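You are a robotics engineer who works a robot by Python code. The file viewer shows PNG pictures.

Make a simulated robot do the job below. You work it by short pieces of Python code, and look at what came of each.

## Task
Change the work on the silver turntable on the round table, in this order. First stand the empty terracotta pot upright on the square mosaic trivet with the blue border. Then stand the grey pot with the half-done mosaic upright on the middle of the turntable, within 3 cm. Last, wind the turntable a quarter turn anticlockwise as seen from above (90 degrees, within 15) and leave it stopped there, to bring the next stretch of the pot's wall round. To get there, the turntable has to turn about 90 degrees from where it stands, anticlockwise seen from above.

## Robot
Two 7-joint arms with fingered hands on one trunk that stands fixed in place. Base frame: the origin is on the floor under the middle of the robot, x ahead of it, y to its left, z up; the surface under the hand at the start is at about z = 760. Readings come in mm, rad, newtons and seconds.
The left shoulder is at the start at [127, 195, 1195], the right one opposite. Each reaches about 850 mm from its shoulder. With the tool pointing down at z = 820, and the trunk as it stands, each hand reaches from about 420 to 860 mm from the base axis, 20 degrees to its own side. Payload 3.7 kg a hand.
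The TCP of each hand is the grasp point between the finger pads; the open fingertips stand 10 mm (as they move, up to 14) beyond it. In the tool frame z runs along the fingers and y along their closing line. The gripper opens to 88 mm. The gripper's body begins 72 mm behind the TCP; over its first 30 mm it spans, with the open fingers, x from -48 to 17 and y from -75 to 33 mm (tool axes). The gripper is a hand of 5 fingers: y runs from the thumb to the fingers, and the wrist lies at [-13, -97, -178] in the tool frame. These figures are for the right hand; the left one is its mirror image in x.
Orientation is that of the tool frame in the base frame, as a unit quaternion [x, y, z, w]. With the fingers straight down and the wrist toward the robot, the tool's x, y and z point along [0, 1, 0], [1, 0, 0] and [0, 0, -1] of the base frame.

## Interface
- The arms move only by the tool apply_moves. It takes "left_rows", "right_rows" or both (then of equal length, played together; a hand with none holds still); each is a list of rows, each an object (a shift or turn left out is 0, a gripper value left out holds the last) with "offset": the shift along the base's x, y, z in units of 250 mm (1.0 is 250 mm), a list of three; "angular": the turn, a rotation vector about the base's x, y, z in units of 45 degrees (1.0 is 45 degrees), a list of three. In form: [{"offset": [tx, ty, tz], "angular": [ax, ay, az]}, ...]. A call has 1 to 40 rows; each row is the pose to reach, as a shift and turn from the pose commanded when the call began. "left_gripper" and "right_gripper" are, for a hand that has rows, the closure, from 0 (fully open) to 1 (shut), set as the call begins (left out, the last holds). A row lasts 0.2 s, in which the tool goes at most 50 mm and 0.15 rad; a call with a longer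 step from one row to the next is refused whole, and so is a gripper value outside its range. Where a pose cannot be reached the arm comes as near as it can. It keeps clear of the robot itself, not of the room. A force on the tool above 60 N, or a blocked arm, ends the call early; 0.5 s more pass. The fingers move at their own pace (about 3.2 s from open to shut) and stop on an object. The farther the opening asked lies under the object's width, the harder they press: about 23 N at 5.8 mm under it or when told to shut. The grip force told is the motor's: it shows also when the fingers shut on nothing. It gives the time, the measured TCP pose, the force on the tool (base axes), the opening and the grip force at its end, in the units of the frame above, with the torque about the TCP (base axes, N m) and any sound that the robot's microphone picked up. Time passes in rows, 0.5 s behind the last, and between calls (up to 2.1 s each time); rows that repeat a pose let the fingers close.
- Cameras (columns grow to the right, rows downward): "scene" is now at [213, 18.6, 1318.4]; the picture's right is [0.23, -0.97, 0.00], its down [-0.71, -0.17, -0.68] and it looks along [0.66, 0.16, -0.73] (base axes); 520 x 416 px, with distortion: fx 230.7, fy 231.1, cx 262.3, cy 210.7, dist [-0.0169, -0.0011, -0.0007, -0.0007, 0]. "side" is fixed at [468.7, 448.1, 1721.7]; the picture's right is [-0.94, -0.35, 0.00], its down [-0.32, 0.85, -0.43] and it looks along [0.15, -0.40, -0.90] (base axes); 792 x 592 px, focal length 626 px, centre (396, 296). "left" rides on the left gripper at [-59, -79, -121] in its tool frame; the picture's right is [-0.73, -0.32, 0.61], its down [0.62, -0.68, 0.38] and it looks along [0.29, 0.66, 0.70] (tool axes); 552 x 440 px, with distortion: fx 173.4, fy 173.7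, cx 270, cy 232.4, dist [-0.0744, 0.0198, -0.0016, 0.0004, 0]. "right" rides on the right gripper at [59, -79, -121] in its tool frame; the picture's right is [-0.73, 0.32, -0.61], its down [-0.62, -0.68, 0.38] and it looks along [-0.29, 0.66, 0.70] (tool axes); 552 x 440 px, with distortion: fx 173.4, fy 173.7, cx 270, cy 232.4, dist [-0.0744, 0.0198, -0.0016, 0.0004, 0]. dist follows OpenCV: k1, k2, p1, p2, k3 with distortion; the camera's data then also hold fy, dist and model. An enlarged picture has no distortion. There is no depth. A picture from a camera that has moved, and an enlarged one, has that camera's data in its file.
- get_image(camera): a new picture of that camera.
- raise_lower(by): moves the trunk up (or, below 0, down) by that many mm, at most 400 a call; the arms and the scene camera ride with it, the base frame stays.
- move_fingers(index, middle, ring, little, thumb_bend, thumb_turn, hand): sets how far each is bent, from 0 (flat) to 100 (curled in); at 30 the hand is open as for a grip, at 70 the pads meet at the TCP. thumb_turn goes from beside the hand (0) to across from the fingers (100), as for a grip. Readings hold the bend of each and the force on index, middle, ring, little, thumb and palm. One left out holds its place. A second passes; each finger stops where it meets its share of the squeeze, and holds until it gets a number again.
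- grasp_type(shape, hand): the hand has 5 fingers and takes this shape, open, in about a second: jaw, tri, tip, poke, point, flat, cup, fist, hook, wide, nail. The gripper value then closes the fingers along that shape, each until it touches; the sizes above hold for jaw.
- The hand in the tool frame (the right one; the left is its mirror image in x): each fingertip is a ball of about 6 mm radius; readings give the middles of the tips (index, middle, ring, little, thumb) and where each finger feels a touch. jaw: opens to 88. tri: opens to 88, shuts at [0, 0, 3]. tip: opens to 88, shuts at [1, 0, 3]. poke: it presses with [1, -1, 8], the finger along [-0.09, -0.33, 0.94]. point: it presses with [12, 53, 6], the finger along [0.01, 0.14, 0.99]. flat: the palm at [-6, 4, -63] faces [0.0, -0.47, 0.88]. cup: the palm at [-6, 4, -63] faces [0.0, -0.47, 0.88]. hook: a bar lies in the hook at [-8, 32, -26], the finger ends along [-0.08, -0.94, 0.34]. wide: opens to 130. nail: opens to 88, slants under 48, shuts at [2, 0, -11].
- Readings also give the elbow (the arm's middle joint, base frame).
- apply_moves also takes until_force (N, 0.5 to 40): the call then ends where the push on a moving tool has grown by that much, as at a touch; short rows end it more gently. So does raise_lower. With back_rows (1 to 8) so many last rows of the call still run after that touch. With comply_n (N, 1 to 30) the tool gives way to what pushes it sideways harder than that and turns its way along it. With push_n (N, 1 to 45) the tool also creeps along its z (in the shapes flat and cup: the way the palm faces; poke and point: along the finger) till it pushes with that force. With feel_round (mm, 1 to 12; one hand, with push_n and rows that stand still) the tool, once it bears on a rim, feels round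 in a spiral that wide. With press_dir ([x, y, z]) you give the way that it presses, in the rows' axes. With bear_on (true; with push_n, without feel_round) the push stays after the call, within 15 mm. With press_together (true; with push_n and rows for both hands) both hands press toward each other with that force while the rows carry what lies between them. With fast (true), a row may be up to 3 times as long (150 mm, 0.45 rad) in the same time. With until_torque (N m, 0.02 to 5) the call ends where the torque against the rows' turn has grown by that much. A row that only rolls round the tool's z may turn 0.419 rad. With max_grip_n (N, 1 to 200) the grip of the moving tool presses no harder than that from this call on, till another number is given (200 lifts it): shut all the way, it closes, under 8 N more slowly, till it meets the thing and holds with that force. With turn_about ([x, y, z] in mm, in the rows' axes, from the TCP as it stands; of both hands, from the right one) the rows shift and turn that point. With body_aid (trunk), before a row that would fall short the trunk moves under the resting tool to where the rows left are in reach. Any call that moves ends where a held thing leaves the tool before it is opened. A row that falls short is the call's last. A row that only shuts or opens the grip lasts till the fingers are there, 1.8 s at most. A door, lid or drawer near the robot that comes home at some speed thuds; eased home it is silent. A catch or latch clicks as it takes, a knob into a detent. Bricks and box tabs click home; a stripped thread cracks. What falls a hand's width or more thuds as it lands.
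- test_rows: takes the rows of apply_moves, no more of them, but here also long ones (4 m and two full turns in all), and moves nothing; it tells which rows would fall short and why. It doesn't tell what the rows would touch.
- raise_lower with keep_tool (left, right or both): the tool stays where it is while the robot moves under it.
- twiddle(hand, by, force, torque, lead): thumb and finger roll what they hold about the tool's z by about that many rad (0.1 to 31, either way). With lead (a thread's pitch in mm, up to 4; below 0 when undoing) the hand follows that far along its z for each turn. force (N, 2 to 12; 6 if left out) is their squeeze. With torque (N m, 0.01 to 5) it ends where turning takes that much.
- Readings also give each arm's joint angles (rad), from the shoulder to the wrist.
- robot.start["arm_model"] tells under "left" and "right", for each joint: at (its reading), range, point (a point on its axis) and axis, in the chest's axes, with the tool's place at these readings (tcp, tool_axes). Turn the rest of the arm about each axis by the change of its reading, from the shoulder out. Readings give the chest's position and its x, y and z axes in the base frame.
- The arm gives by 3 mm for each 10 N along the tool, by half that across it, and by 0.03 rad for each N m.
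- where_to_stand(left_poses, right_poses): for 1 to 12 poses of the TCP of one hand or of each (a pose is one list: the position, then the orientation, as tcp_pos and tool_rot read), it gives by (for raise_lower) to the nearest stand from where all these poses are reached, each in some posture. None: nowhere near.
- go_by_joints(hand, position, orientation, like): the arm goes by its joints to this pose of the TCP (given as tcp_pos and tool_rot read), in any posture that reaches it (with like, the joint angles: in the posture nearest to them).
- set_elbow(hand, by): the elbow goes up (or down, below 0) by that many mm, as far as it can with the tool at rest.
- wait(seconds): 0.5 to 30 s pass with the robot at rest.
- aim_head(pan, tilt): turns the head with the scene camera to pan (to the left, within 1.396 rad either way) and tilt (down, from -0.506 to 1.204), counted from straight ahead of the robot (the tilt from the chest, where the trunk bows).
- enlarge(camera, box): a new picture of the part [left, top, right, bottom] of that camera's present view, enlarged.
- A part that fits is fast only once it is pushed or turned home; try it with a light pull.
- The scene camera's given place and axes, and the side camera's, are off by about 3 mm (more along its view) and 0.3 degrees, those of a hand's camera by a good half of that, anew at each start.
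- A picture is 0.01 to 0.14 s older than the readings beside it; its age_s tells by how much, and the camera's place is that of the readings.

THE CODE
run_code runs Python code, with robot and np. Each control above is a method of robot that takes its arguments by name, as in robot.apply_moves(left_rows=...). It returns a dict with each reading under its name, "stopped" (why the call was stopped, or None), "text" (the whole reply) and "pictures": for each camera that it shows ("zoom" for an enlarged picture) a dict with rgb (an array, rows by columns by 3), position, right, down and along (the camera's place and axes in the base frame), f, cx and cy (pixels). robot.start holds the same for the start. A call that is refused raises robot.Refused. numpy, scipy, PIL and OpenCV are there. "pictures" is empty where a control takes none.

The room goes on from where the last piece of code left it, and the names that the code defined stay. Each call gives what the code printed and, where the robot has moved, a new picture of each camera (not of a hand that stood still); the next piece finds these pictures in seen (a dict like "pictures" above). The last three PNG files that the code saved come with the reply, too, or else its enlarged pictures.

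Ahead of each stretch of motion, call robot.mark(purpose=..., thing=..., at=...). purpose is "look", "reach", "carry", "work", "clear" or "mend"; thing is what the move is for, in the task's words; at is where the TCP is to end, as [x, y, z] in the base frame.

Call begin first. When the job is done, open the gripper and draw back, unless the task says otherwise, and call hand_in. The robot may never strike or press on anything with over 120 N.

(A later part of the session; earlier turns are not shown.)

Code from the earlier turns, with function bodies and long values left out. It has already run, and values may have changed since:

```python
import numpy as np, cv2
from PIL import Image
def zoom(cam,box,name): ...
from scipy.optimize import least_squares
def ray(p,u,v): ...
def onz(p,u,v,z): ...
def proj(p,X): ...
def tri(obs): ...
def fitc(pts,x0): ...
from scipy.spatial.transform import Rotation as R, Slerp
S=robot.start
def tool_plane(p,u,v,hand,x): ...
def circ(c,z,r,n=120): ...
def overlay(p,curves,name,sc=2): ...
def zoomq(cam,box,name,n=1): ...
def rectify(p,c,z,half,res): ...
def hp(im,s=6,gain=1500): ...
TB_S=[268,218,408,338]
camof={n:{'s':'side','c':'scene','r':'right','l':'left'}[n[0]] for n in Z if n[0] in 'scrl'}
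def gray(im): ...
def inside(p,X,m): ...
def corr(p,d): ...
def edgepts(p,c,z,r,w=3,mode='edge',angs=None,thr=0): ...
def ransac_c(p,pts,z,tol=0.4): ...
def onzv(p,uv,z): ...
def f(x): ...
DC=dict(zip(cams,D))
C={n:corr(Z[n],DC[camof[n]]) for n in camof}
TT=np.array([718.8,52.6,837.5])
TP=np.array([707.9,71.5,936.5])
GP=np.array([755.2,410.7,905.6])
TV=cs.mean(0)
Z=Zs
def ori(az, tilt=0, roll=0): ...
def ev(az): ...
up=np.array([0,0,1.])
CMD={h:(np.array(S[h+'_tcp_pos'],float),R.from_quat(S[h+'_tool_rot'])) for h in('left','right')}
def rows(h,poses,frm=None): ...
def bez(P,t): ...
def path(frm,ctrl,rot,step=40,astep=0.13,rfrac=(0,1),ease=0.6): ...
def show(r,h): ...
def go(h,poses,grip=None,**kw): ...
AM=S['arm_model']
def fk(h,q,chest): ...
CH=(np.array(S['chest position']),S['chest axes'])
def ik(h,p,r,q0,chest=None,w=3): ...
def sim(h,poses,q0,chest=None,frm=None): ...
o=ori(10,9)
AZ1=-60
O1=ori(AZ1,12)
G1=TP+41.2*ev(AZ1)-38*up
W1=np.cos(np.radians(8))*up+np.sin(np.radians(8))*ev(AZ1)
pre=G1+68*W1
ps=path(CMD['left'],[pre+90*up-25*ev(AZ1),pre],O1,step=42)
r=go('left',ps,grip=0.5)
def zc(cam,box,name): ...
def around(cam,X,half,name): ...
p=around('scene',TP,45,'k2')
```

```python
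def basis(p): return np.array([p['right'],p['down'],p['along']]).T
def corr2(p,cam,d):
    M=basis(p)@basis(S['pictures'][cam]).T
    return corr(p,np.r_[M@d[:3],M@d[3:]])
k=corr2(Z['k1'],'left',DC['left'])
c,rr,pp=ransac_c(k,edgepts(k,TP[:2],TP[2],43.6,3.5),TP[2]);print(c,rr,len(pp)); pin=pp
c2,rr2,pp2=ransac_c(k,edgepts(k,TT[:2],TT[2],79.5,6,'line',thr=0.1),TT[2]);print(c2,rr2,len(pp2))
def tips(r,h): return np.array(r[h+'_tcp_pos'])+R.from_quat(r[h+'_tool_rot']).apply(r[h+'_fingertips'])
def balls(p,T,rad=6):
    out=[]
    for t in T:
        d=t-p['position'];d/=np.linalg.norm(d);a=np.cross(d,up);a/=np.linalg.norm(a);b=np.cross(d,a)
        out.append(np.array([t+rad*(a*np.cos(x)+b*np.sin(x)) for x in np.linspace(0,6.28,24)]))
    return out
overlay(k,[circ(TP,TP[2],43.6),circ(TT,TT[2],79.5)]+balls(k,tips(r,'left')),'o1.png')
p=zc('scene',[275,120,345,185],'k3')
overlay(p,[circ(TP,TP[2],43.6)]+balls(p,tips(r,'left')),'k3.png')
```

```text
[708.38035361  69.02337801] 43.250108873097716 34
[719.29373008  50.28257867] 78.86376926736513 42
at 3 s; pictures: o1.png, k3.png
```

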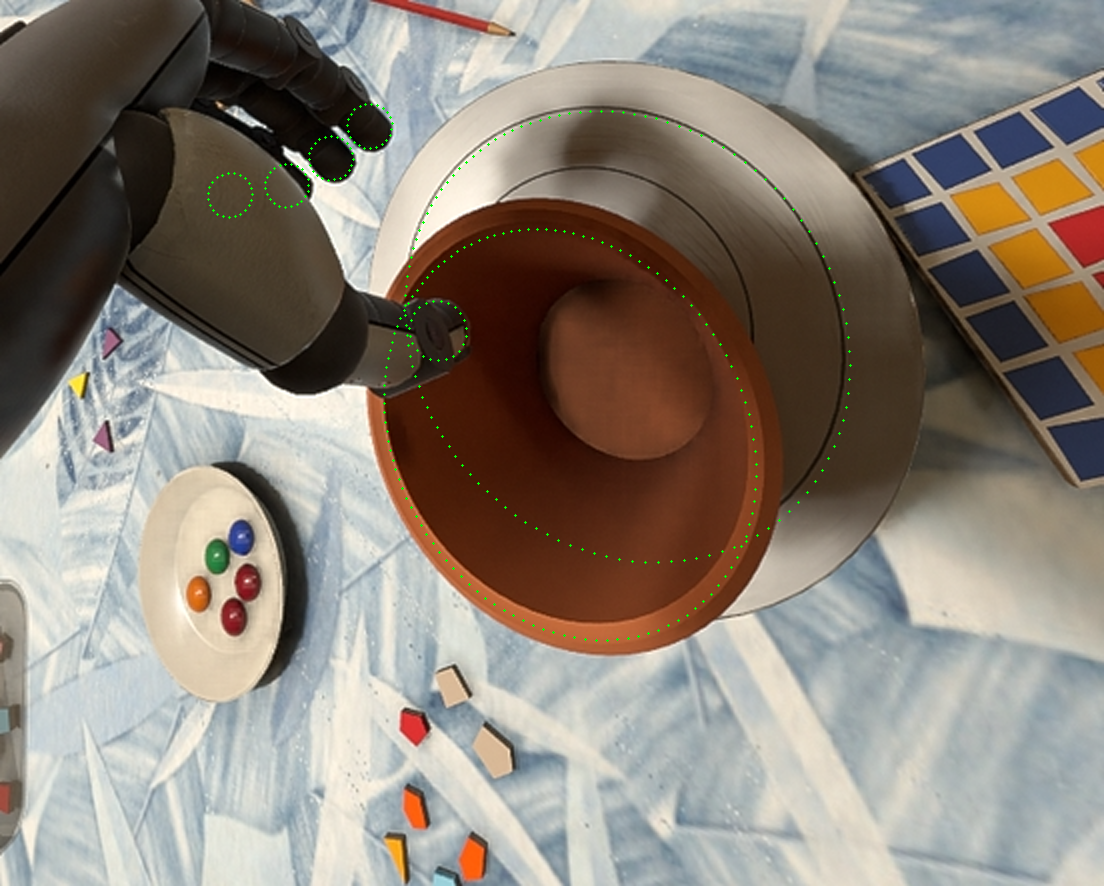

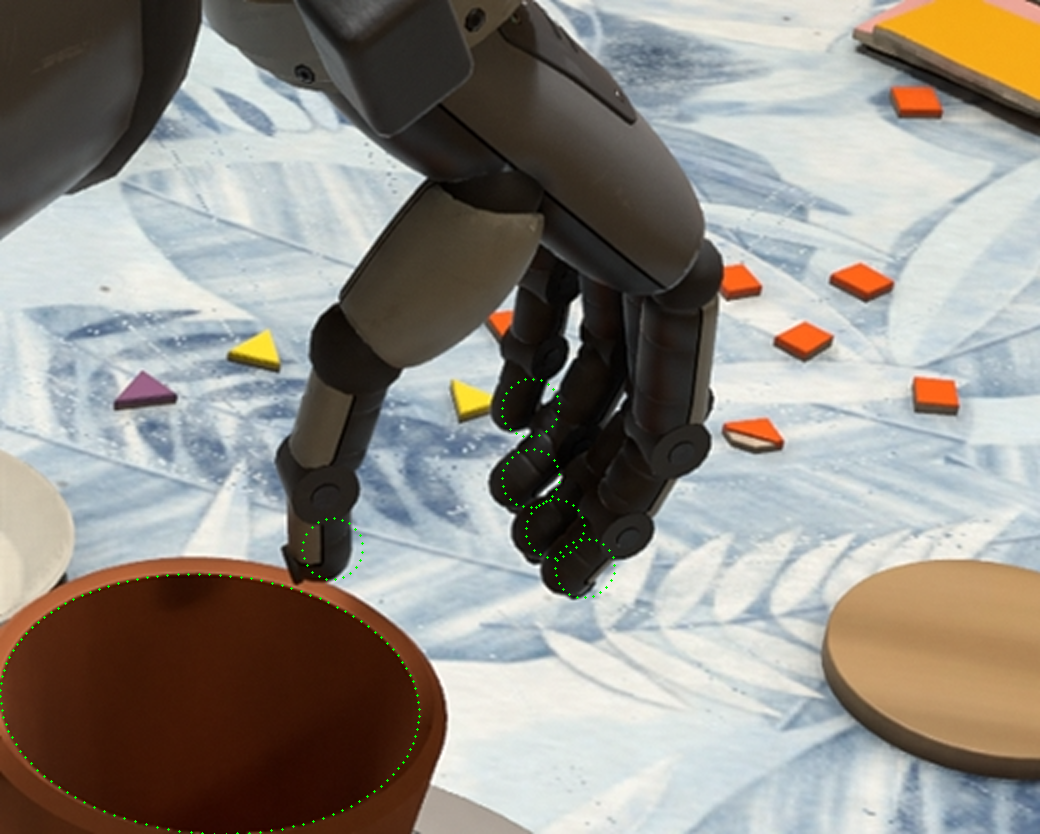

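```python
OFF=np.array([0.7,-2.5,-1.5])
G1=TP+OFF+41.2*ev(AZ1)-38*up
def brief(r,h):
    other='right' if h=='left' else 'left'
    print('\n'.join(l for l in r['text'].split('\n') if not l.startswith(other) and not l.startswith(('head','chest axes','trunk'))))
def go(h,poses,grip=None,**kw):
    a={h+'_rows':rows(h,poses)}
    if grip is not None: a[h+'_gripper']=grip
    r=robot.apply_moves(**a,**kw)
    CMD[h]=(np.array(poses[-1][0],float),poses[-1][1]) if not r['stopped'] else (np.array(r[h+'_tcp_pos'],float),R.from_quat(r[h+'_tool_rot']))
    print('stopped:',r['stopped']); brief(r,h); return r
robot.mark(purpose='reach',thing='empty terracotta pot',at=G1.tolist())
r=go('left',path(CMD['left'],[G1],O1,step=18))
if not r['stopped'] and np.linalg.norm(r['left_contact_force'])<3:
    r=go('left',[CMD['left']],grip=1.0)
p=zc('scene',[255,140,340,220],'k4')
overlay(p,[circ(TP,TP[2],43.6),circ(TP,TT[2]+1,35.5)],'k4.png')
```

```text
stopped: None
t: 4.4
left_tcp_pos: [728.5, 33.3, 898.3]
left_tool_rot: [0.96, 0.259, -0.023, -0.101]
left_contact_force: [-0.1, -0.6, 0.0]
left_wrist_torque: [-0.02, 0.02, -0.02]
left_grip_width: 44.2
left_finger_force: 0.1
left_shape: jaw
left_bend: [50.0, 50.0, 50.0, 50.0, 50.0, 100.0]
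left_finger forces: [0.0, 0.0, 0.0, 0.0, 0.0, 0.1]
left_fingertips: [[-5.2, 28.4, 2.9], [9.3, 28.4, 2.8], [23.7, 28.3, -0.4], [35.9, 30.4, -10.1], [-0.3, -28.9, 2.0]]
left_joint angles: [1.358, 0.143, -0.817, 0.911, 0.998, -1.358, -0.539]
left_elbow: [431.4, 221.9, 1061.7]
left joints allow a turn about the tool's z of: [0.349, -2.094]
chest position: [106.3, 0.8, 1200.4]
stopped: None
t: 7.1
left_tcp_pos: [729.0, 33.3, 898.2]
left_tool_rot: [0.96, 0.259, -0.023, -0.1]
left_contact_force: [1.4, 0.2, -0.3]
left_mean force: [0.22, -0.13, 0.26]
left_wrist_torque: [-0.05, -0.02, 0.01]
left_grip_width: 0.0
left_finger_force: 16.3
left_shape: jaw
left_bend: [70.0, 70.0, 72.0, 72.0, 68.0, 100.0]
left_finger forces: [8.8, 5.9, 1.1, 0.0, 15.5, 0.0]
left_fingertips: [[-7.1, 5.5, 3.6], [8.9, 4.4, 2.5], [22.6, 0.4, -0.8], [35.4, 0.0, -10.2], [-1.6, -8.6, 2.3]]
left_touch: [[-6.1, 1.9, 4.1], [8.9, 1.3, 3.7], [20.0, -4.6, 0.4], -, [-0.7, -3.8, 1.6]]
left_joint angles: [1.358, 0.143, -0.817, 0.909, 1.0, -1.356, -0.541]
left_elbow: [429.8, 222.3, 1061.9]
left joints allow a turn about the tool's z of: [0.349, -2.094]
chest position: [106.4, 0.6, 1200.4]
at 7 s; pictures: scene, left, side, k4.png
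```

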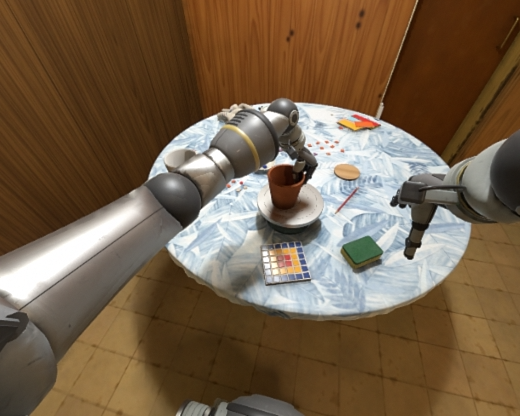

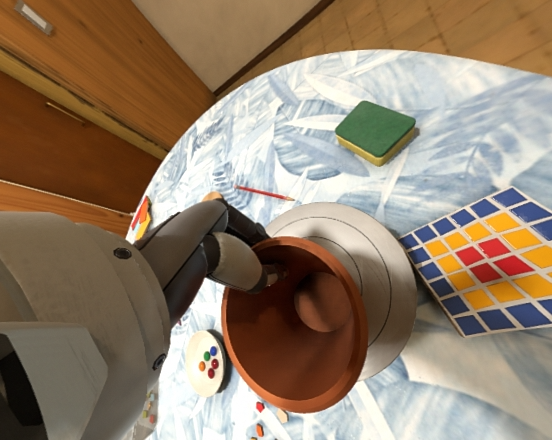

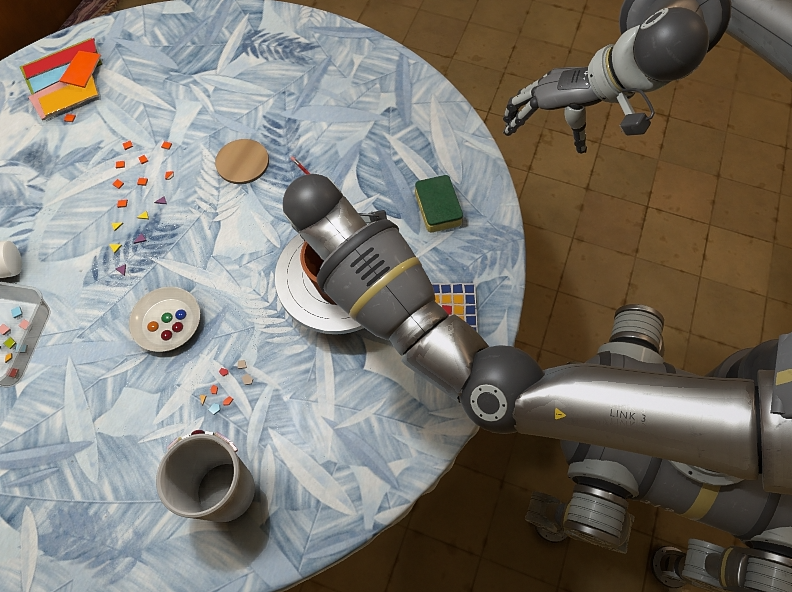

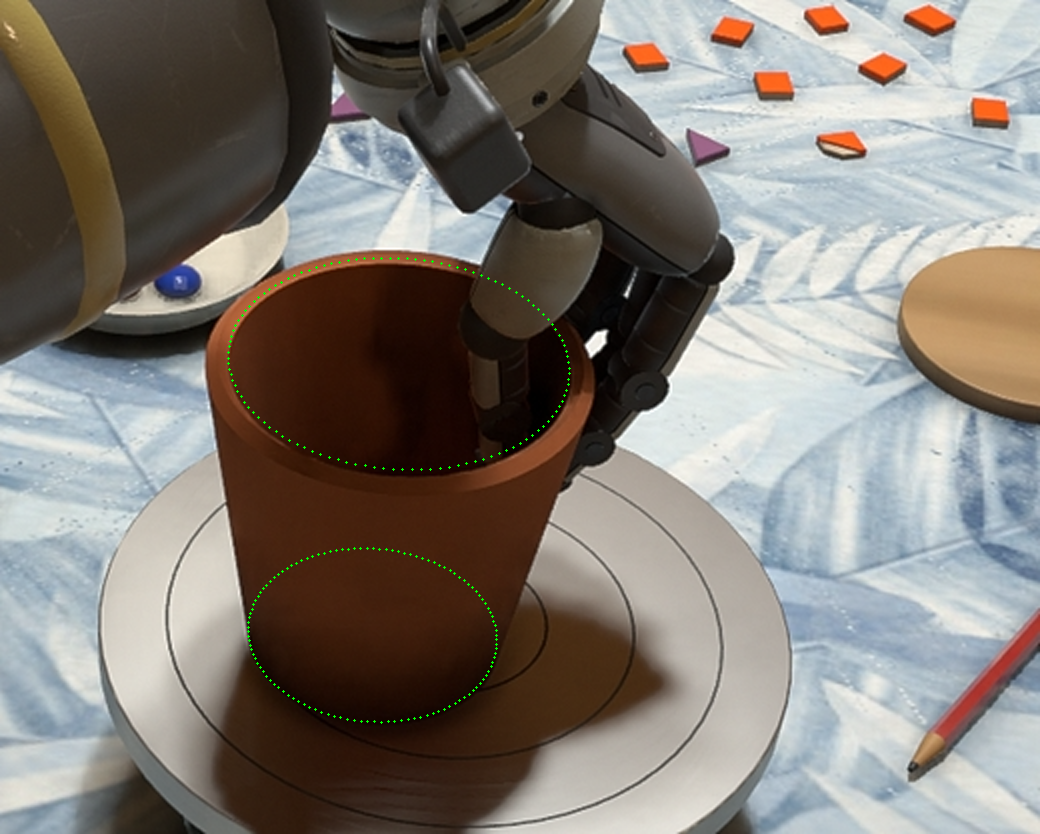

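```python
HB=[180,215,420,430]
zc('left',HB,'g0'); rg0=r
AZ2=-75;O2=ori(AZ2,12);P2=np.r_[TV[:2],771.7+61]+OFF+41.2*ev(AZ2)
robot.mark(purpose='carry',thing='empty terracotta pot',at=P2.tolist())
r=go('left',path(CMD['left'],[G1+30*up],O1,step=9))
zc('left',HB,'g1')
p=zc('scene',[255,135,340,215],'k4')
overlay(p,[circ(TP,TP[2]+30,43.6),circ(TP,TT[2]+31,35.5)],'k4.png')
```

```text
stopped: None
t: 8.6
left_tcp_pos: [729.8, 30.8, 927.3]
left_tool_rot: [0.961, 0.259, -0.024, -0.099]
left_contact_force: [0.9, -0.2, -2.5]
left_wrist_torque: [-0.13, -0.05, -0.01]
left_grip_width: 0.0
left_finger_force: 22.8
left_shape: jaw
left_bend: [71.0, 70.0, 72.0, 72.0, 68.0, 100.0]
left_finger forces: [12.3, 9.4, 1.0, 0.0, 22.0, 0.0]
left_fingertips: [[-5.5, 3.1, 2.1], [4.8, 3.3, 3.6], [23.3, -0.2, 0.2], [35.4, 0.0, -10.2], [-1.2, -8.5, 3.4]]
left_touch: [[-5.1, 1.0, 2.7], [3.1, 0.9, 6.7], [20.6, -6.1, 0.1], -, [-1.2, -4.1, 2.6]]
left_joint angles: [1.393, 0.147, -0.803, 0.941, 1.005, -1.408, -0.513]
left_elbow: [439.5, 220.9, 1070.9]
left joints allow a turn about the tool's z of: [0.349, -2.094]
chest position: [106.6, 0.6, 1200.3]
at 9 s; pictures: scene, left, side, g0.png, g1.png, k4.png
```

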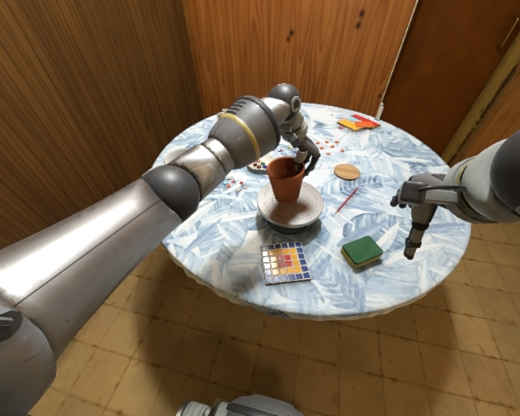

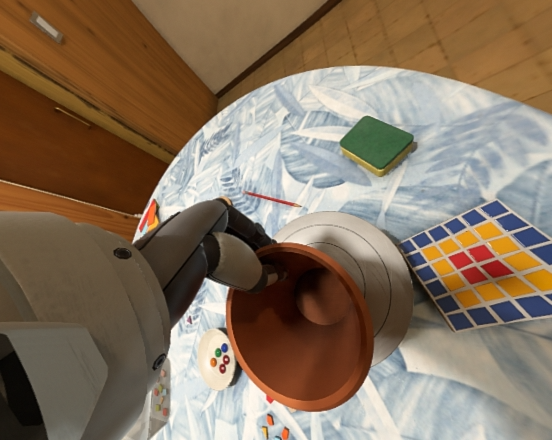

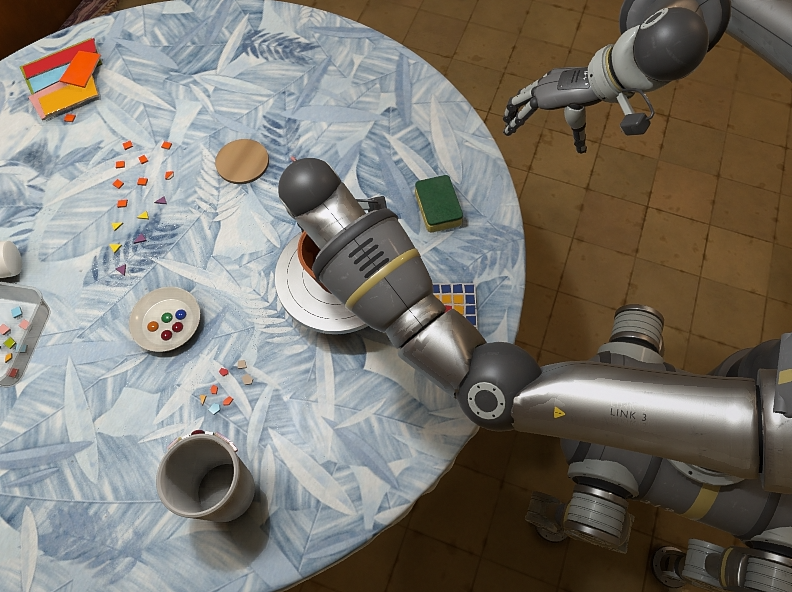

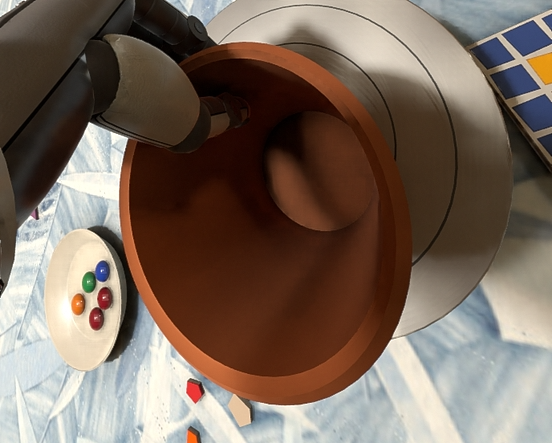

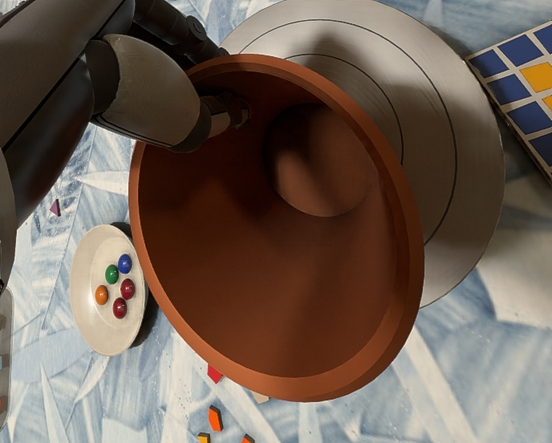

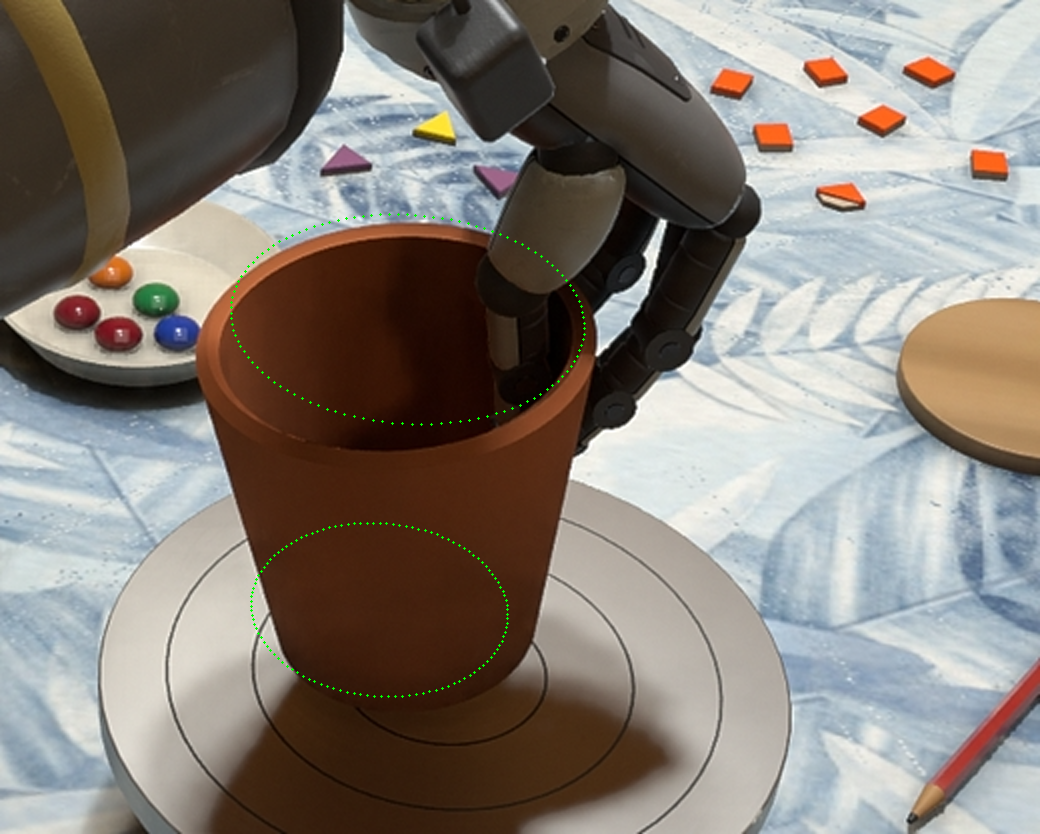

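```python
def shifted(p,off=OFF):
    q=dict(p);q['position']=p['position']+off;return q
def circ3(c,n,r,N=360):
    n=n/np.linalg.norm(n);a=np.cross([0,1.,0],n);a/=np.linalg.norm(a);b=np.cross(n,a);t=np.linspace(0,2*np.pi,N)
    return c+r*(np.outer(np.cos(t),a)+np.outer(np.sin(t),b))
def fitpose(obs,c0):
    # obs: (pic, pts, depth below rim, radius)
    def f(x):
        n=np.array([x[3],x[4],1.]);n/=np.linalg.norm(n);res=[]
        for p,pts,dep,rad in obs:
            c=x[:3]-dep*n
            for u,v in pts:
                o,d=ray(p,u,v);P=o+d*((c-o)@n)/(d@n);res.append(np.linalg.norm(P-c)-rad)
        return res
    s=least_squares(f,np.r_[c0,0,0],loss='soft_l1');n=np.array([s.x[3],s.x[4],1.]);n/=np.linalg.norm(n)
    print('rim',s.x[:3].round(1),'n',n.round(3),'tilt',np.degrees(np.arccos(n[2])).round(1),'res',np.abs(s.fun).max().round(1),np.std(s.fun).round(2));return s.x[:3],n
g1=corr2(Z['g1'],'left',DC['left']);k4=shifted(C['k4'])
c,n=fitpose([(g1,[(139,200),(250,63),(408,255),(320,378),(200,335),(350,115)],0,43.6),
 (k4,np.array([(219,352),(420,236),(380,450),(575,340),(280,435),(510,422),(280,272)])/2,0,43.6),
 (k4,np.array([(410,708),(310,682),(505,678)])/2,98,35)],TP+[0,0,28])
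cur=[circ3(c,n,43.6,100),circ3(c-98*n,n,35,100),circ3(c-92*n,n,30,60)]
overlay(g1,cur,'o1.png');overlay(k4,cur,'o2.png')
```

```text
rim [702.7  70.7 961.3] n [-0.042  0.112  0.993] tilt 6.9 res 2.5 0.83
at 9 s; pictures: o1.png, o2.png
```

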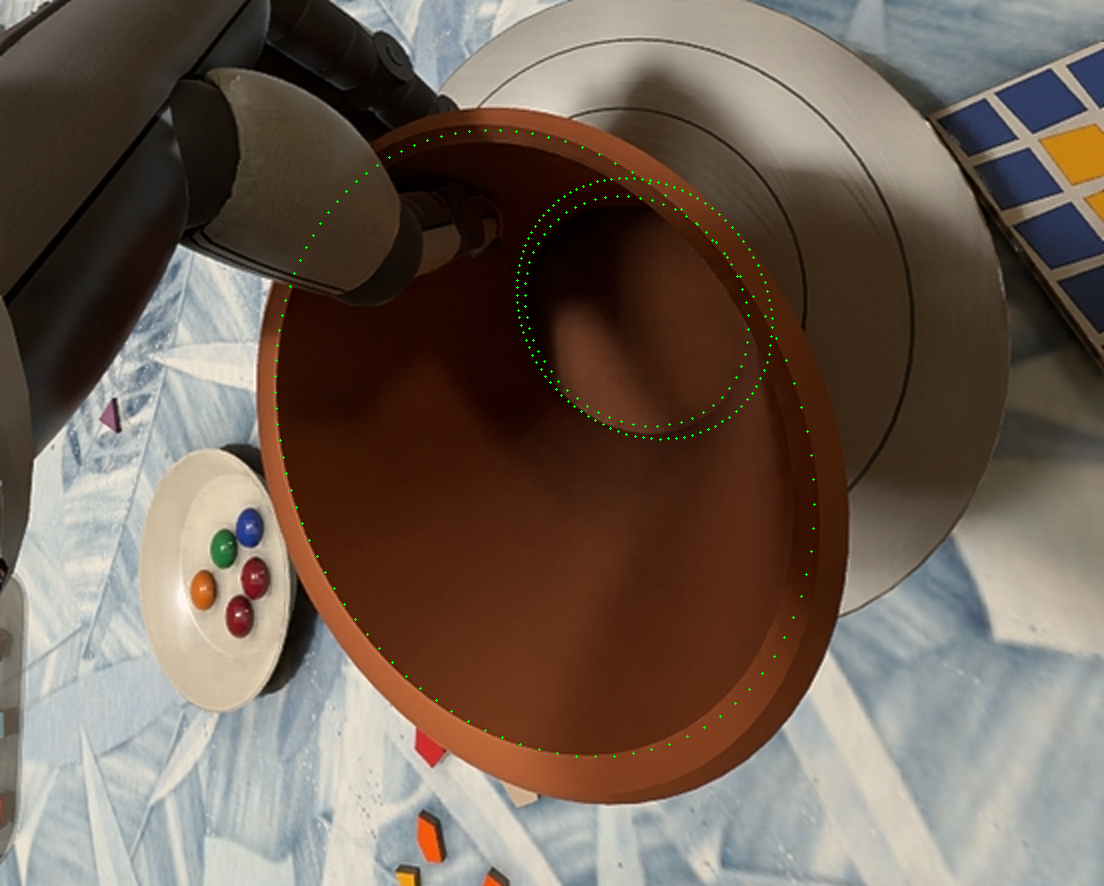

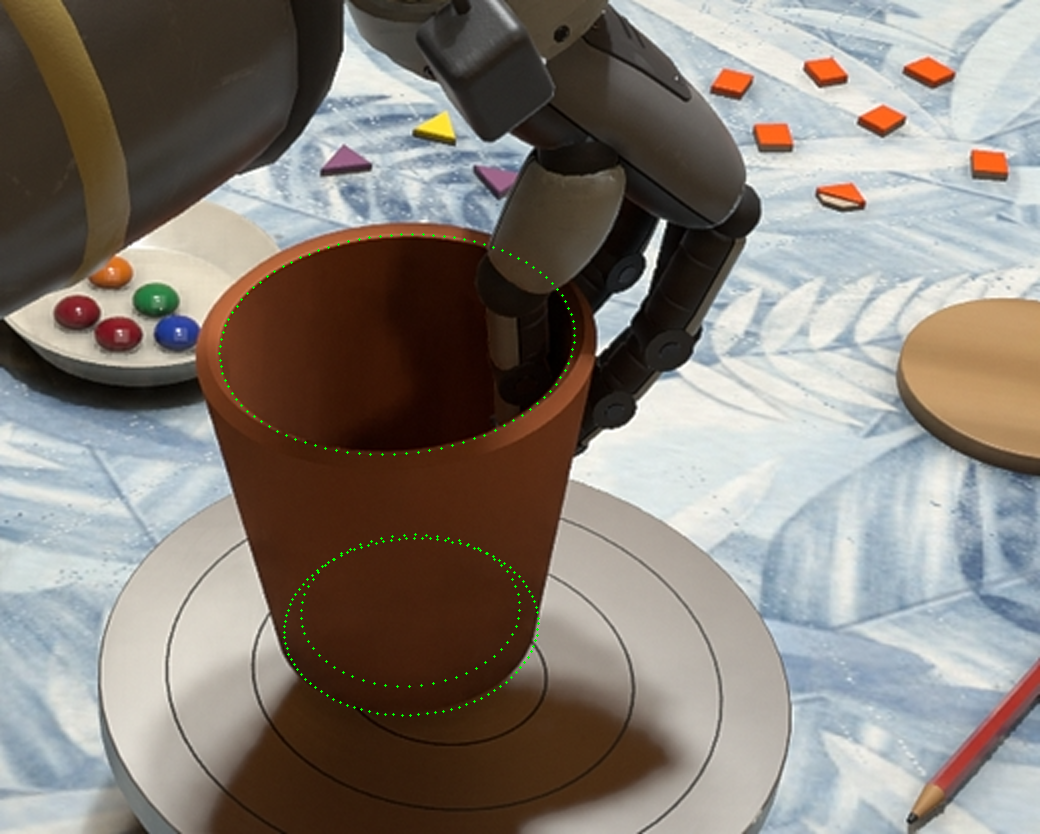

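```python
def level(n,k=1):
    ax=np.cross(n,up);return R.from_rotvec(ax/np.linalg.norm(ax)*np.arccos(n[2])*k)
p0,r0=CMD['left']; b0=c-99*n
dR=R.from_euler('z',-15,degrees=True)*level(n,0.9)
bT=TV+OFF
O2=dR*r0; P2=bT+dR.apply(p0-b0); print(P2)
ps=path(CMD['left'],[np.r_[P2[:2]+[25,4],p0[2]+12],np.r_[P2[:2],p0[2]+10],P2+12*up],O2,step=24,rfrac=(0,0.8))
for p,o in ps:
    b=p+(o*r0.inv()).apply(b0-p0); print(b.round(),'edge gap',round(np.linalg.norm((b-TT-OFF)[:2])-99.4-36),'above',round(b[2]-836))
t=robot.test_rows(left_rows=rows('left',ps+[(P2,O2)]))['text'];print(t)
if t.startswith('every'):
    robot.mark(purpose='carry',thing='empty terracotta pot',at=P2.tolist())
    r=go('left',ps)
    zc('left',HB,'g1')
    p=zc('scene',[240,200,340,295],'k4')
    overlay(p,[circ(TV,TV[2]+111,43.6),circ(TV,TV[2]+13,35.5)],'k4.png')
```

```text
[561.97666462  -4.37071349 830.23440282]
[698.  58. 864.] edge gap -112 above 28
[685.  56. 865.] edge gap -100 above 29
[669.  53. 867.] edge gap -84 above 31
[650.  50. 869.] edge gap -66 above 33
[629.  46. 870.] edge gap -45 above 34
[607.  42. 870.] edge gap -23 above 34
[586.  39. 867.] edge gap -1 above 31
[566.  36. 858.] edge gap 19 above 22
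[554.  34. 842.] edge gap 31 above 6
[549.  34. 823.] edge gap 36 above -13
[547.  34. 806.] edge gap 38 above -30
[547.  33. 792.] edge gap 38 above -44
[547.  33. 782.] edge gap 38 above -54
every row is in reach
left fingertips at the last pose, as now bent (base frame): [[557.0, -9.0, 826.0], [568.0, -6.0, 825.0], [584.0, 2.0, 831.0], [597.0, 1.0, 841.0], [559.0, 3.0, 831.0]]
stopped: None
t: 11.6
left_tcp_pos: [563.3, -5.8, 841.9]
left_tool_rot: [0.979, 0.129, -0.009, -0.156]
left_contact_force: [-0.5, -0.6, -2.3]
left_wrist_torque: [-0.13, -0.06, 0.0]
left_grip_width: 0.0
left_finger_force: 22.9
left_shape: jaw
left_bend: [70.0, 71.0, 73.0, 72.0, 68.0, 100.0]
left_finger forces: [13.6, 7.1, 1.3, 0.0, 22.0, 0.0]
left_fingertips: [[-6.4, 5.0, 4.3], [10.0, 3.2, 3.8], [21.8, -3.3, -1.0], [35.4, 0.0, -10.2], [-0.6, -7.1, 1.5]]
left_touch: [[-4.0, 2.3, 3.8], [8.8, -0.2, 4.1], [19.6, -6.3, -0.9], -, [-0.1, -4.5, 2.0]]
left_joint angles: [1.072, 0.304, -0.981, 1.6, 0.925, -1.504, -0.33]
left_elbow: [371.4, 271.9, 985.9]
left joints allow a turn about the tool's z of: [1.92, -2.269]
chest position: [106.3, 0.6, 1200.6]
at 12 s; pictures: scene, left, side, g1.png, k4.png
```

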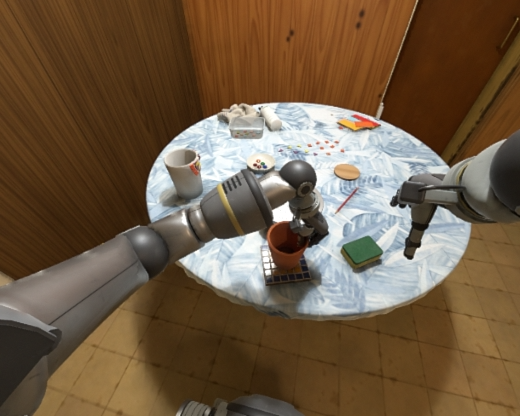

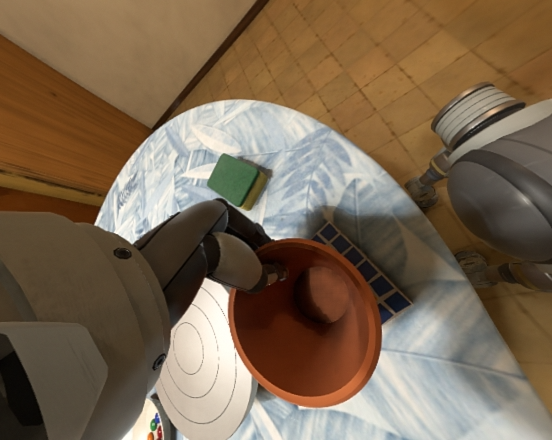

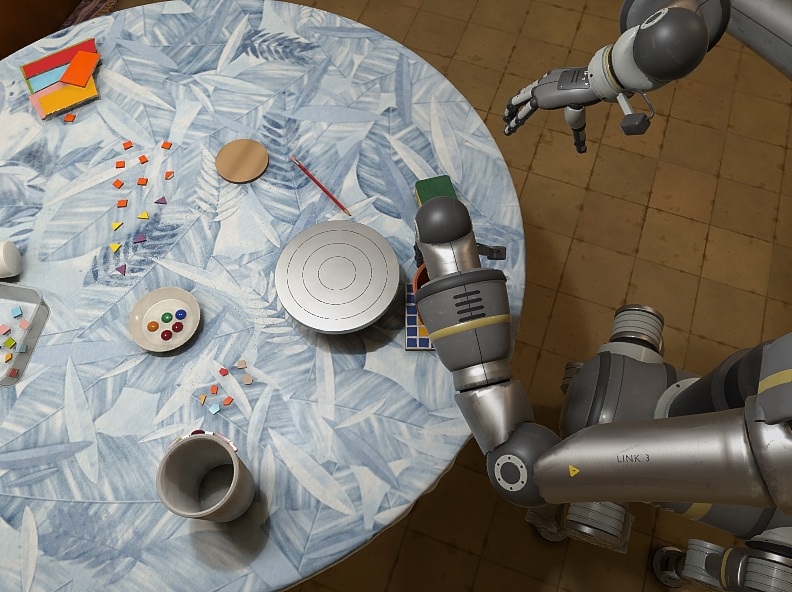

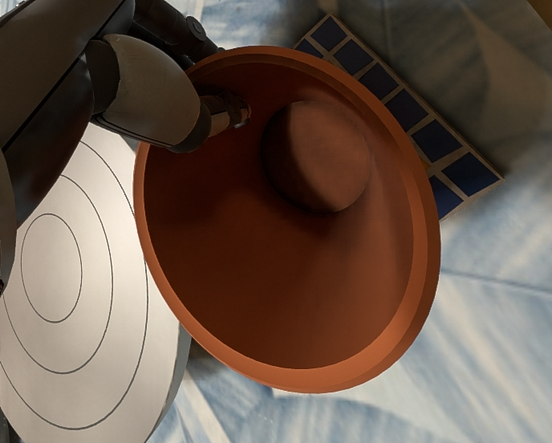

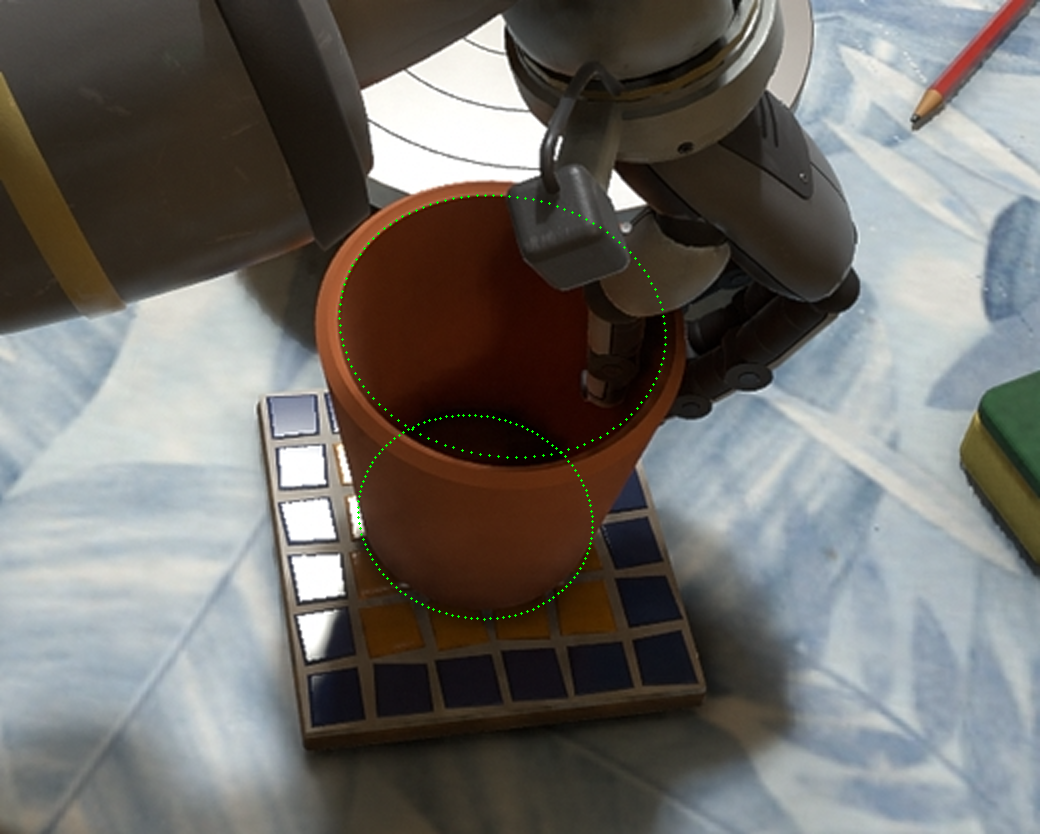

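```python
r=go('left',path(CMD['left'],[P2-4*up],O2,step=2.7,ease=0),until_force=2.5)
p=zc('scene',[240,200,340,295],'k4')
overlay(p,[circ(TV,TV[2]+99,43.6),circ(TV,TV[2]+1,35.5)],'k4.png')
```

```text
stopped: stopped in row 5 (left hand): the force on the tool changed by as much as was asked; the commanded pose now lies on the row's line, as far along as the tool got
t: 13.1
left_tcp_pos: [563.2, -5.6, 834.5]
left_tool_rot: [0.979, 0.129, -0.01, -0.156]
left_contact_force: [-0.7, 0.0, -2.1]
left_wrist_torque: [-0.09, 0.02, -0.01]
left_grip_width: 0.0
left_finger_force: 22.4
left_shape: jaw
left_bend: [70.0, 71.0, 73.0, 72.0, 68.0, 100.0]
left_finger forces: [13.1, 8.2, 1.5, 0.1, 22.5, 0.1]
left_fingertips: [[-6.4, 5.0, 4.3], [7.7, 4.6, 2.6], [21.8, -3.3, -1.0], [35.4, 0.0, -10.2], [-0.6, -7.1, 1.5]]
left_touch: [[-5.0, 1.9, 4.1], [6.8, 0.0, 4.9], [20.3, -7.1, -1.0], -, [0.2, -4.6, 1.8]]
left_joint angles: [1.061, 0.304, -0.988, 1.59, 0.916, -1.491, -0.337]
left_elbow: [370.2, 267.6, 983.2]
left joints allow a turn about the tool's z of: [1.92, -2.269]
chest position: [106.1, 0.6, 1200.6]
stopped in row 5 (left hand): the force on the tool changed by as much as was asked; the commanded pose now lies on the row's line, as far along as the tool got
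at 13 s; pictures: scene, left, side, k4.png
```

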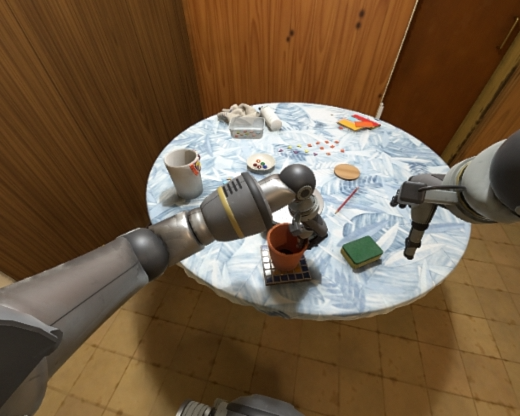

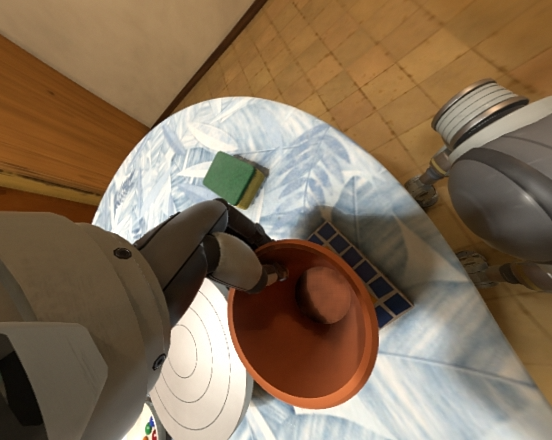

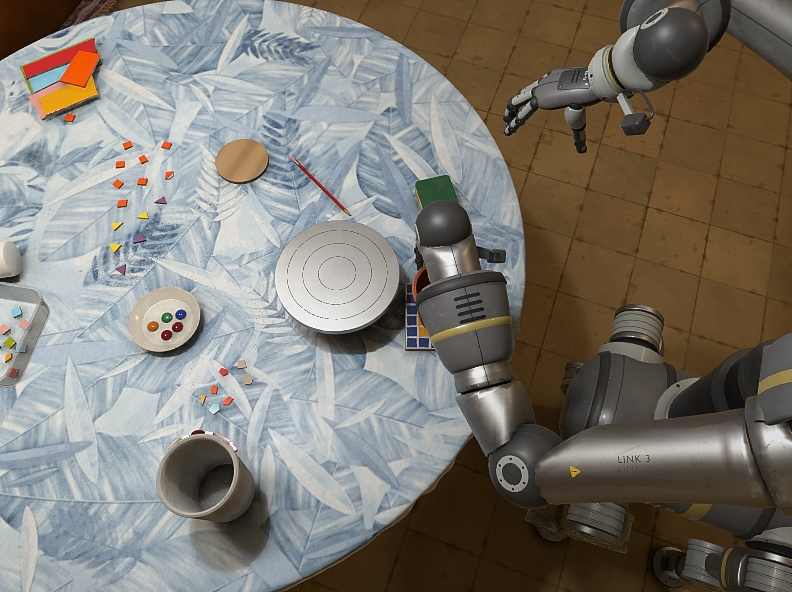

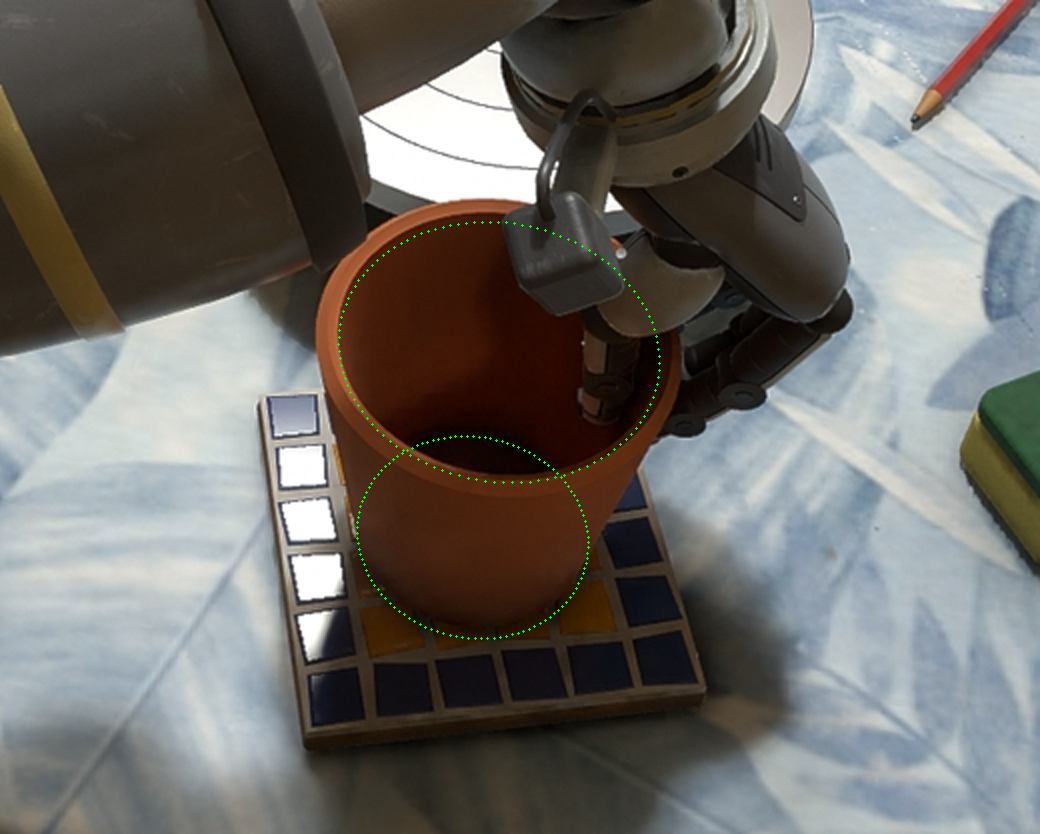

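```python
pk=shifted(zc('scene',[255,135,340,215],'tmp'))
def tp2(p,u,v,t,q,x):
    o,d=ray(p,u,v); Rm=R.from_quat(q).as_matrix(); o=Rm.T@(o-np.array(t)); d=Rm.T@d
    return (o+d*(x-o[0])/d[0]).round(1)
for nm,(u,v,x) in dict(mcp=(512,285,0),ip=(520,385,0),base=(578,155,0),b1=(560,285,0),b2=(600,250,0),b3=(625,190,0),knuck=(738,210,-10),pip=(665,345,-8),dip=(612,405,-7)).items():
    print(nm,tp2(pk,u/2,v/2,[729.8,30.8,927.3],[0.961,0.259,-0.024,-0.099],x))
CMD['left']=(np.r_[P2[:2],834.8],O2)
pc=CMD['left'][0]
W2=np.cos(np.radians(8))*up+np.sin(np.radians(8))*ev(AZ2)
robot.mark(purpose='clear',thing='empty terracotta pot',at=(pc+75*W2).tolist())
r=go('left',[(pc-1.8*up,O2)]*7,grip=0.55)
if max(r['left_finger forces'])<0.8:
    r=go('left',path(CMD['left'],[pc+75*W2],O2,step=25))
p=zc('scene',[240,200,340,295],'k4')
overlay(p,[circ(TV,TV[2]+99,43.6),circ(TV,TV[2]+1,35.5)],'k4.png')
p=zoomq('side',TB_S,'tt_s1',12)
Image.fromarray(np.hstack([hp(rectify(Z[k],(716.5,52),838,110,0.25),gain=4000) for k in('tt_s0','tt_s1')])).save('b.png')
```

```text
mcp [  0.  -24.6 -37.4]
ip [  0. -12.  -7.]
base [ -0.  -19.1 -73.9]
b1 [  0.  -11.  -37.4]
b2 [  0.   -3.3 -47.7]
b3 [  0.   -2.6 -64.7]
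knuck [-10.   24.  -65.8]
pip [ -8.   20.5 -24.7]
dip [-7.  12.6 -5.3]
stopped: None
t: 14.9
left_tcp_pos: [562.2, -5.9, 832.1]
left_tool_rot: [0.979, 0.13, -0.01, -0.159]
left_contact_force: [0.0, -0.1, 0.5]
left_mean force: [0.2, -0.03, 0.25]
left_wrist_torque: [-0.02, -0.01, -0.02]
left_grip_width: 39.1
left_finger_force: 0.1
left_shape: jaw
left_bend: [52.0, 52.0, 52.0, 52.0, 52.0, 100.0]
left_finger forces: [0.1, 0.0, 0.1, 0.1, 0.0, 0.1]
left_fingertips: [[-5.4, 24.7, 3.0], [9.4, 24.5, 3.2], [23.7, 26.0, 0.0], [35.4, 27.9, -10.0], [-0.2, -25.8, 1.2]]
left_joint angles: [1.059, 0.302, -0.99, 1.585, 0.913, -1.487, -0.34]
left_elbow: [370.2, 267.6, 983.2]
left joints allow a turn about the tool's z of: [1.92, -1.745]
chest position: [106.0, 0.6, 1200.6]
stopped: None
t: 16.0
left_tcp_pos: [563.7, -16.3, 908.7]
left_tool_rot: [0.979, 0.13, -0.01, -0.158]
left_contact_force: [0.8, 0.2, -0.4]
left_wrist_torque: [0.02, -0.02, -0.04]
left_grip_width: 39.5
left_finger_force: 0.1
left_shape: jaw
left_bend: [52.0, 52.0, 52.0, 52.0, 51.0, 100.0]
left_finger forces: [0.0, 0.0, 0.0, 0.0, 0.1, 0.1]
left_fingertips: [[-5.4, 24.7, 3.0], [9.4, 24.5, 3.2], [23.7, 26.0, 0.0], [35.4, 27.9, -10.0], [-0.2, -25.8, 1.2]]
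left_joint angles: [1.168, 0.271, -0.937, 1.656, 0.984, -1.641, -0.26]
left_elbow: [392.5, 263.2, 1008.4]
left joints allow a turn about the tool's z of: [2.443, -1.396]
chest position: [106.0, 0.6, 1200.6]
at 16 s; pictures: scene, left, side, tmp.png, k4.png, b.png
```

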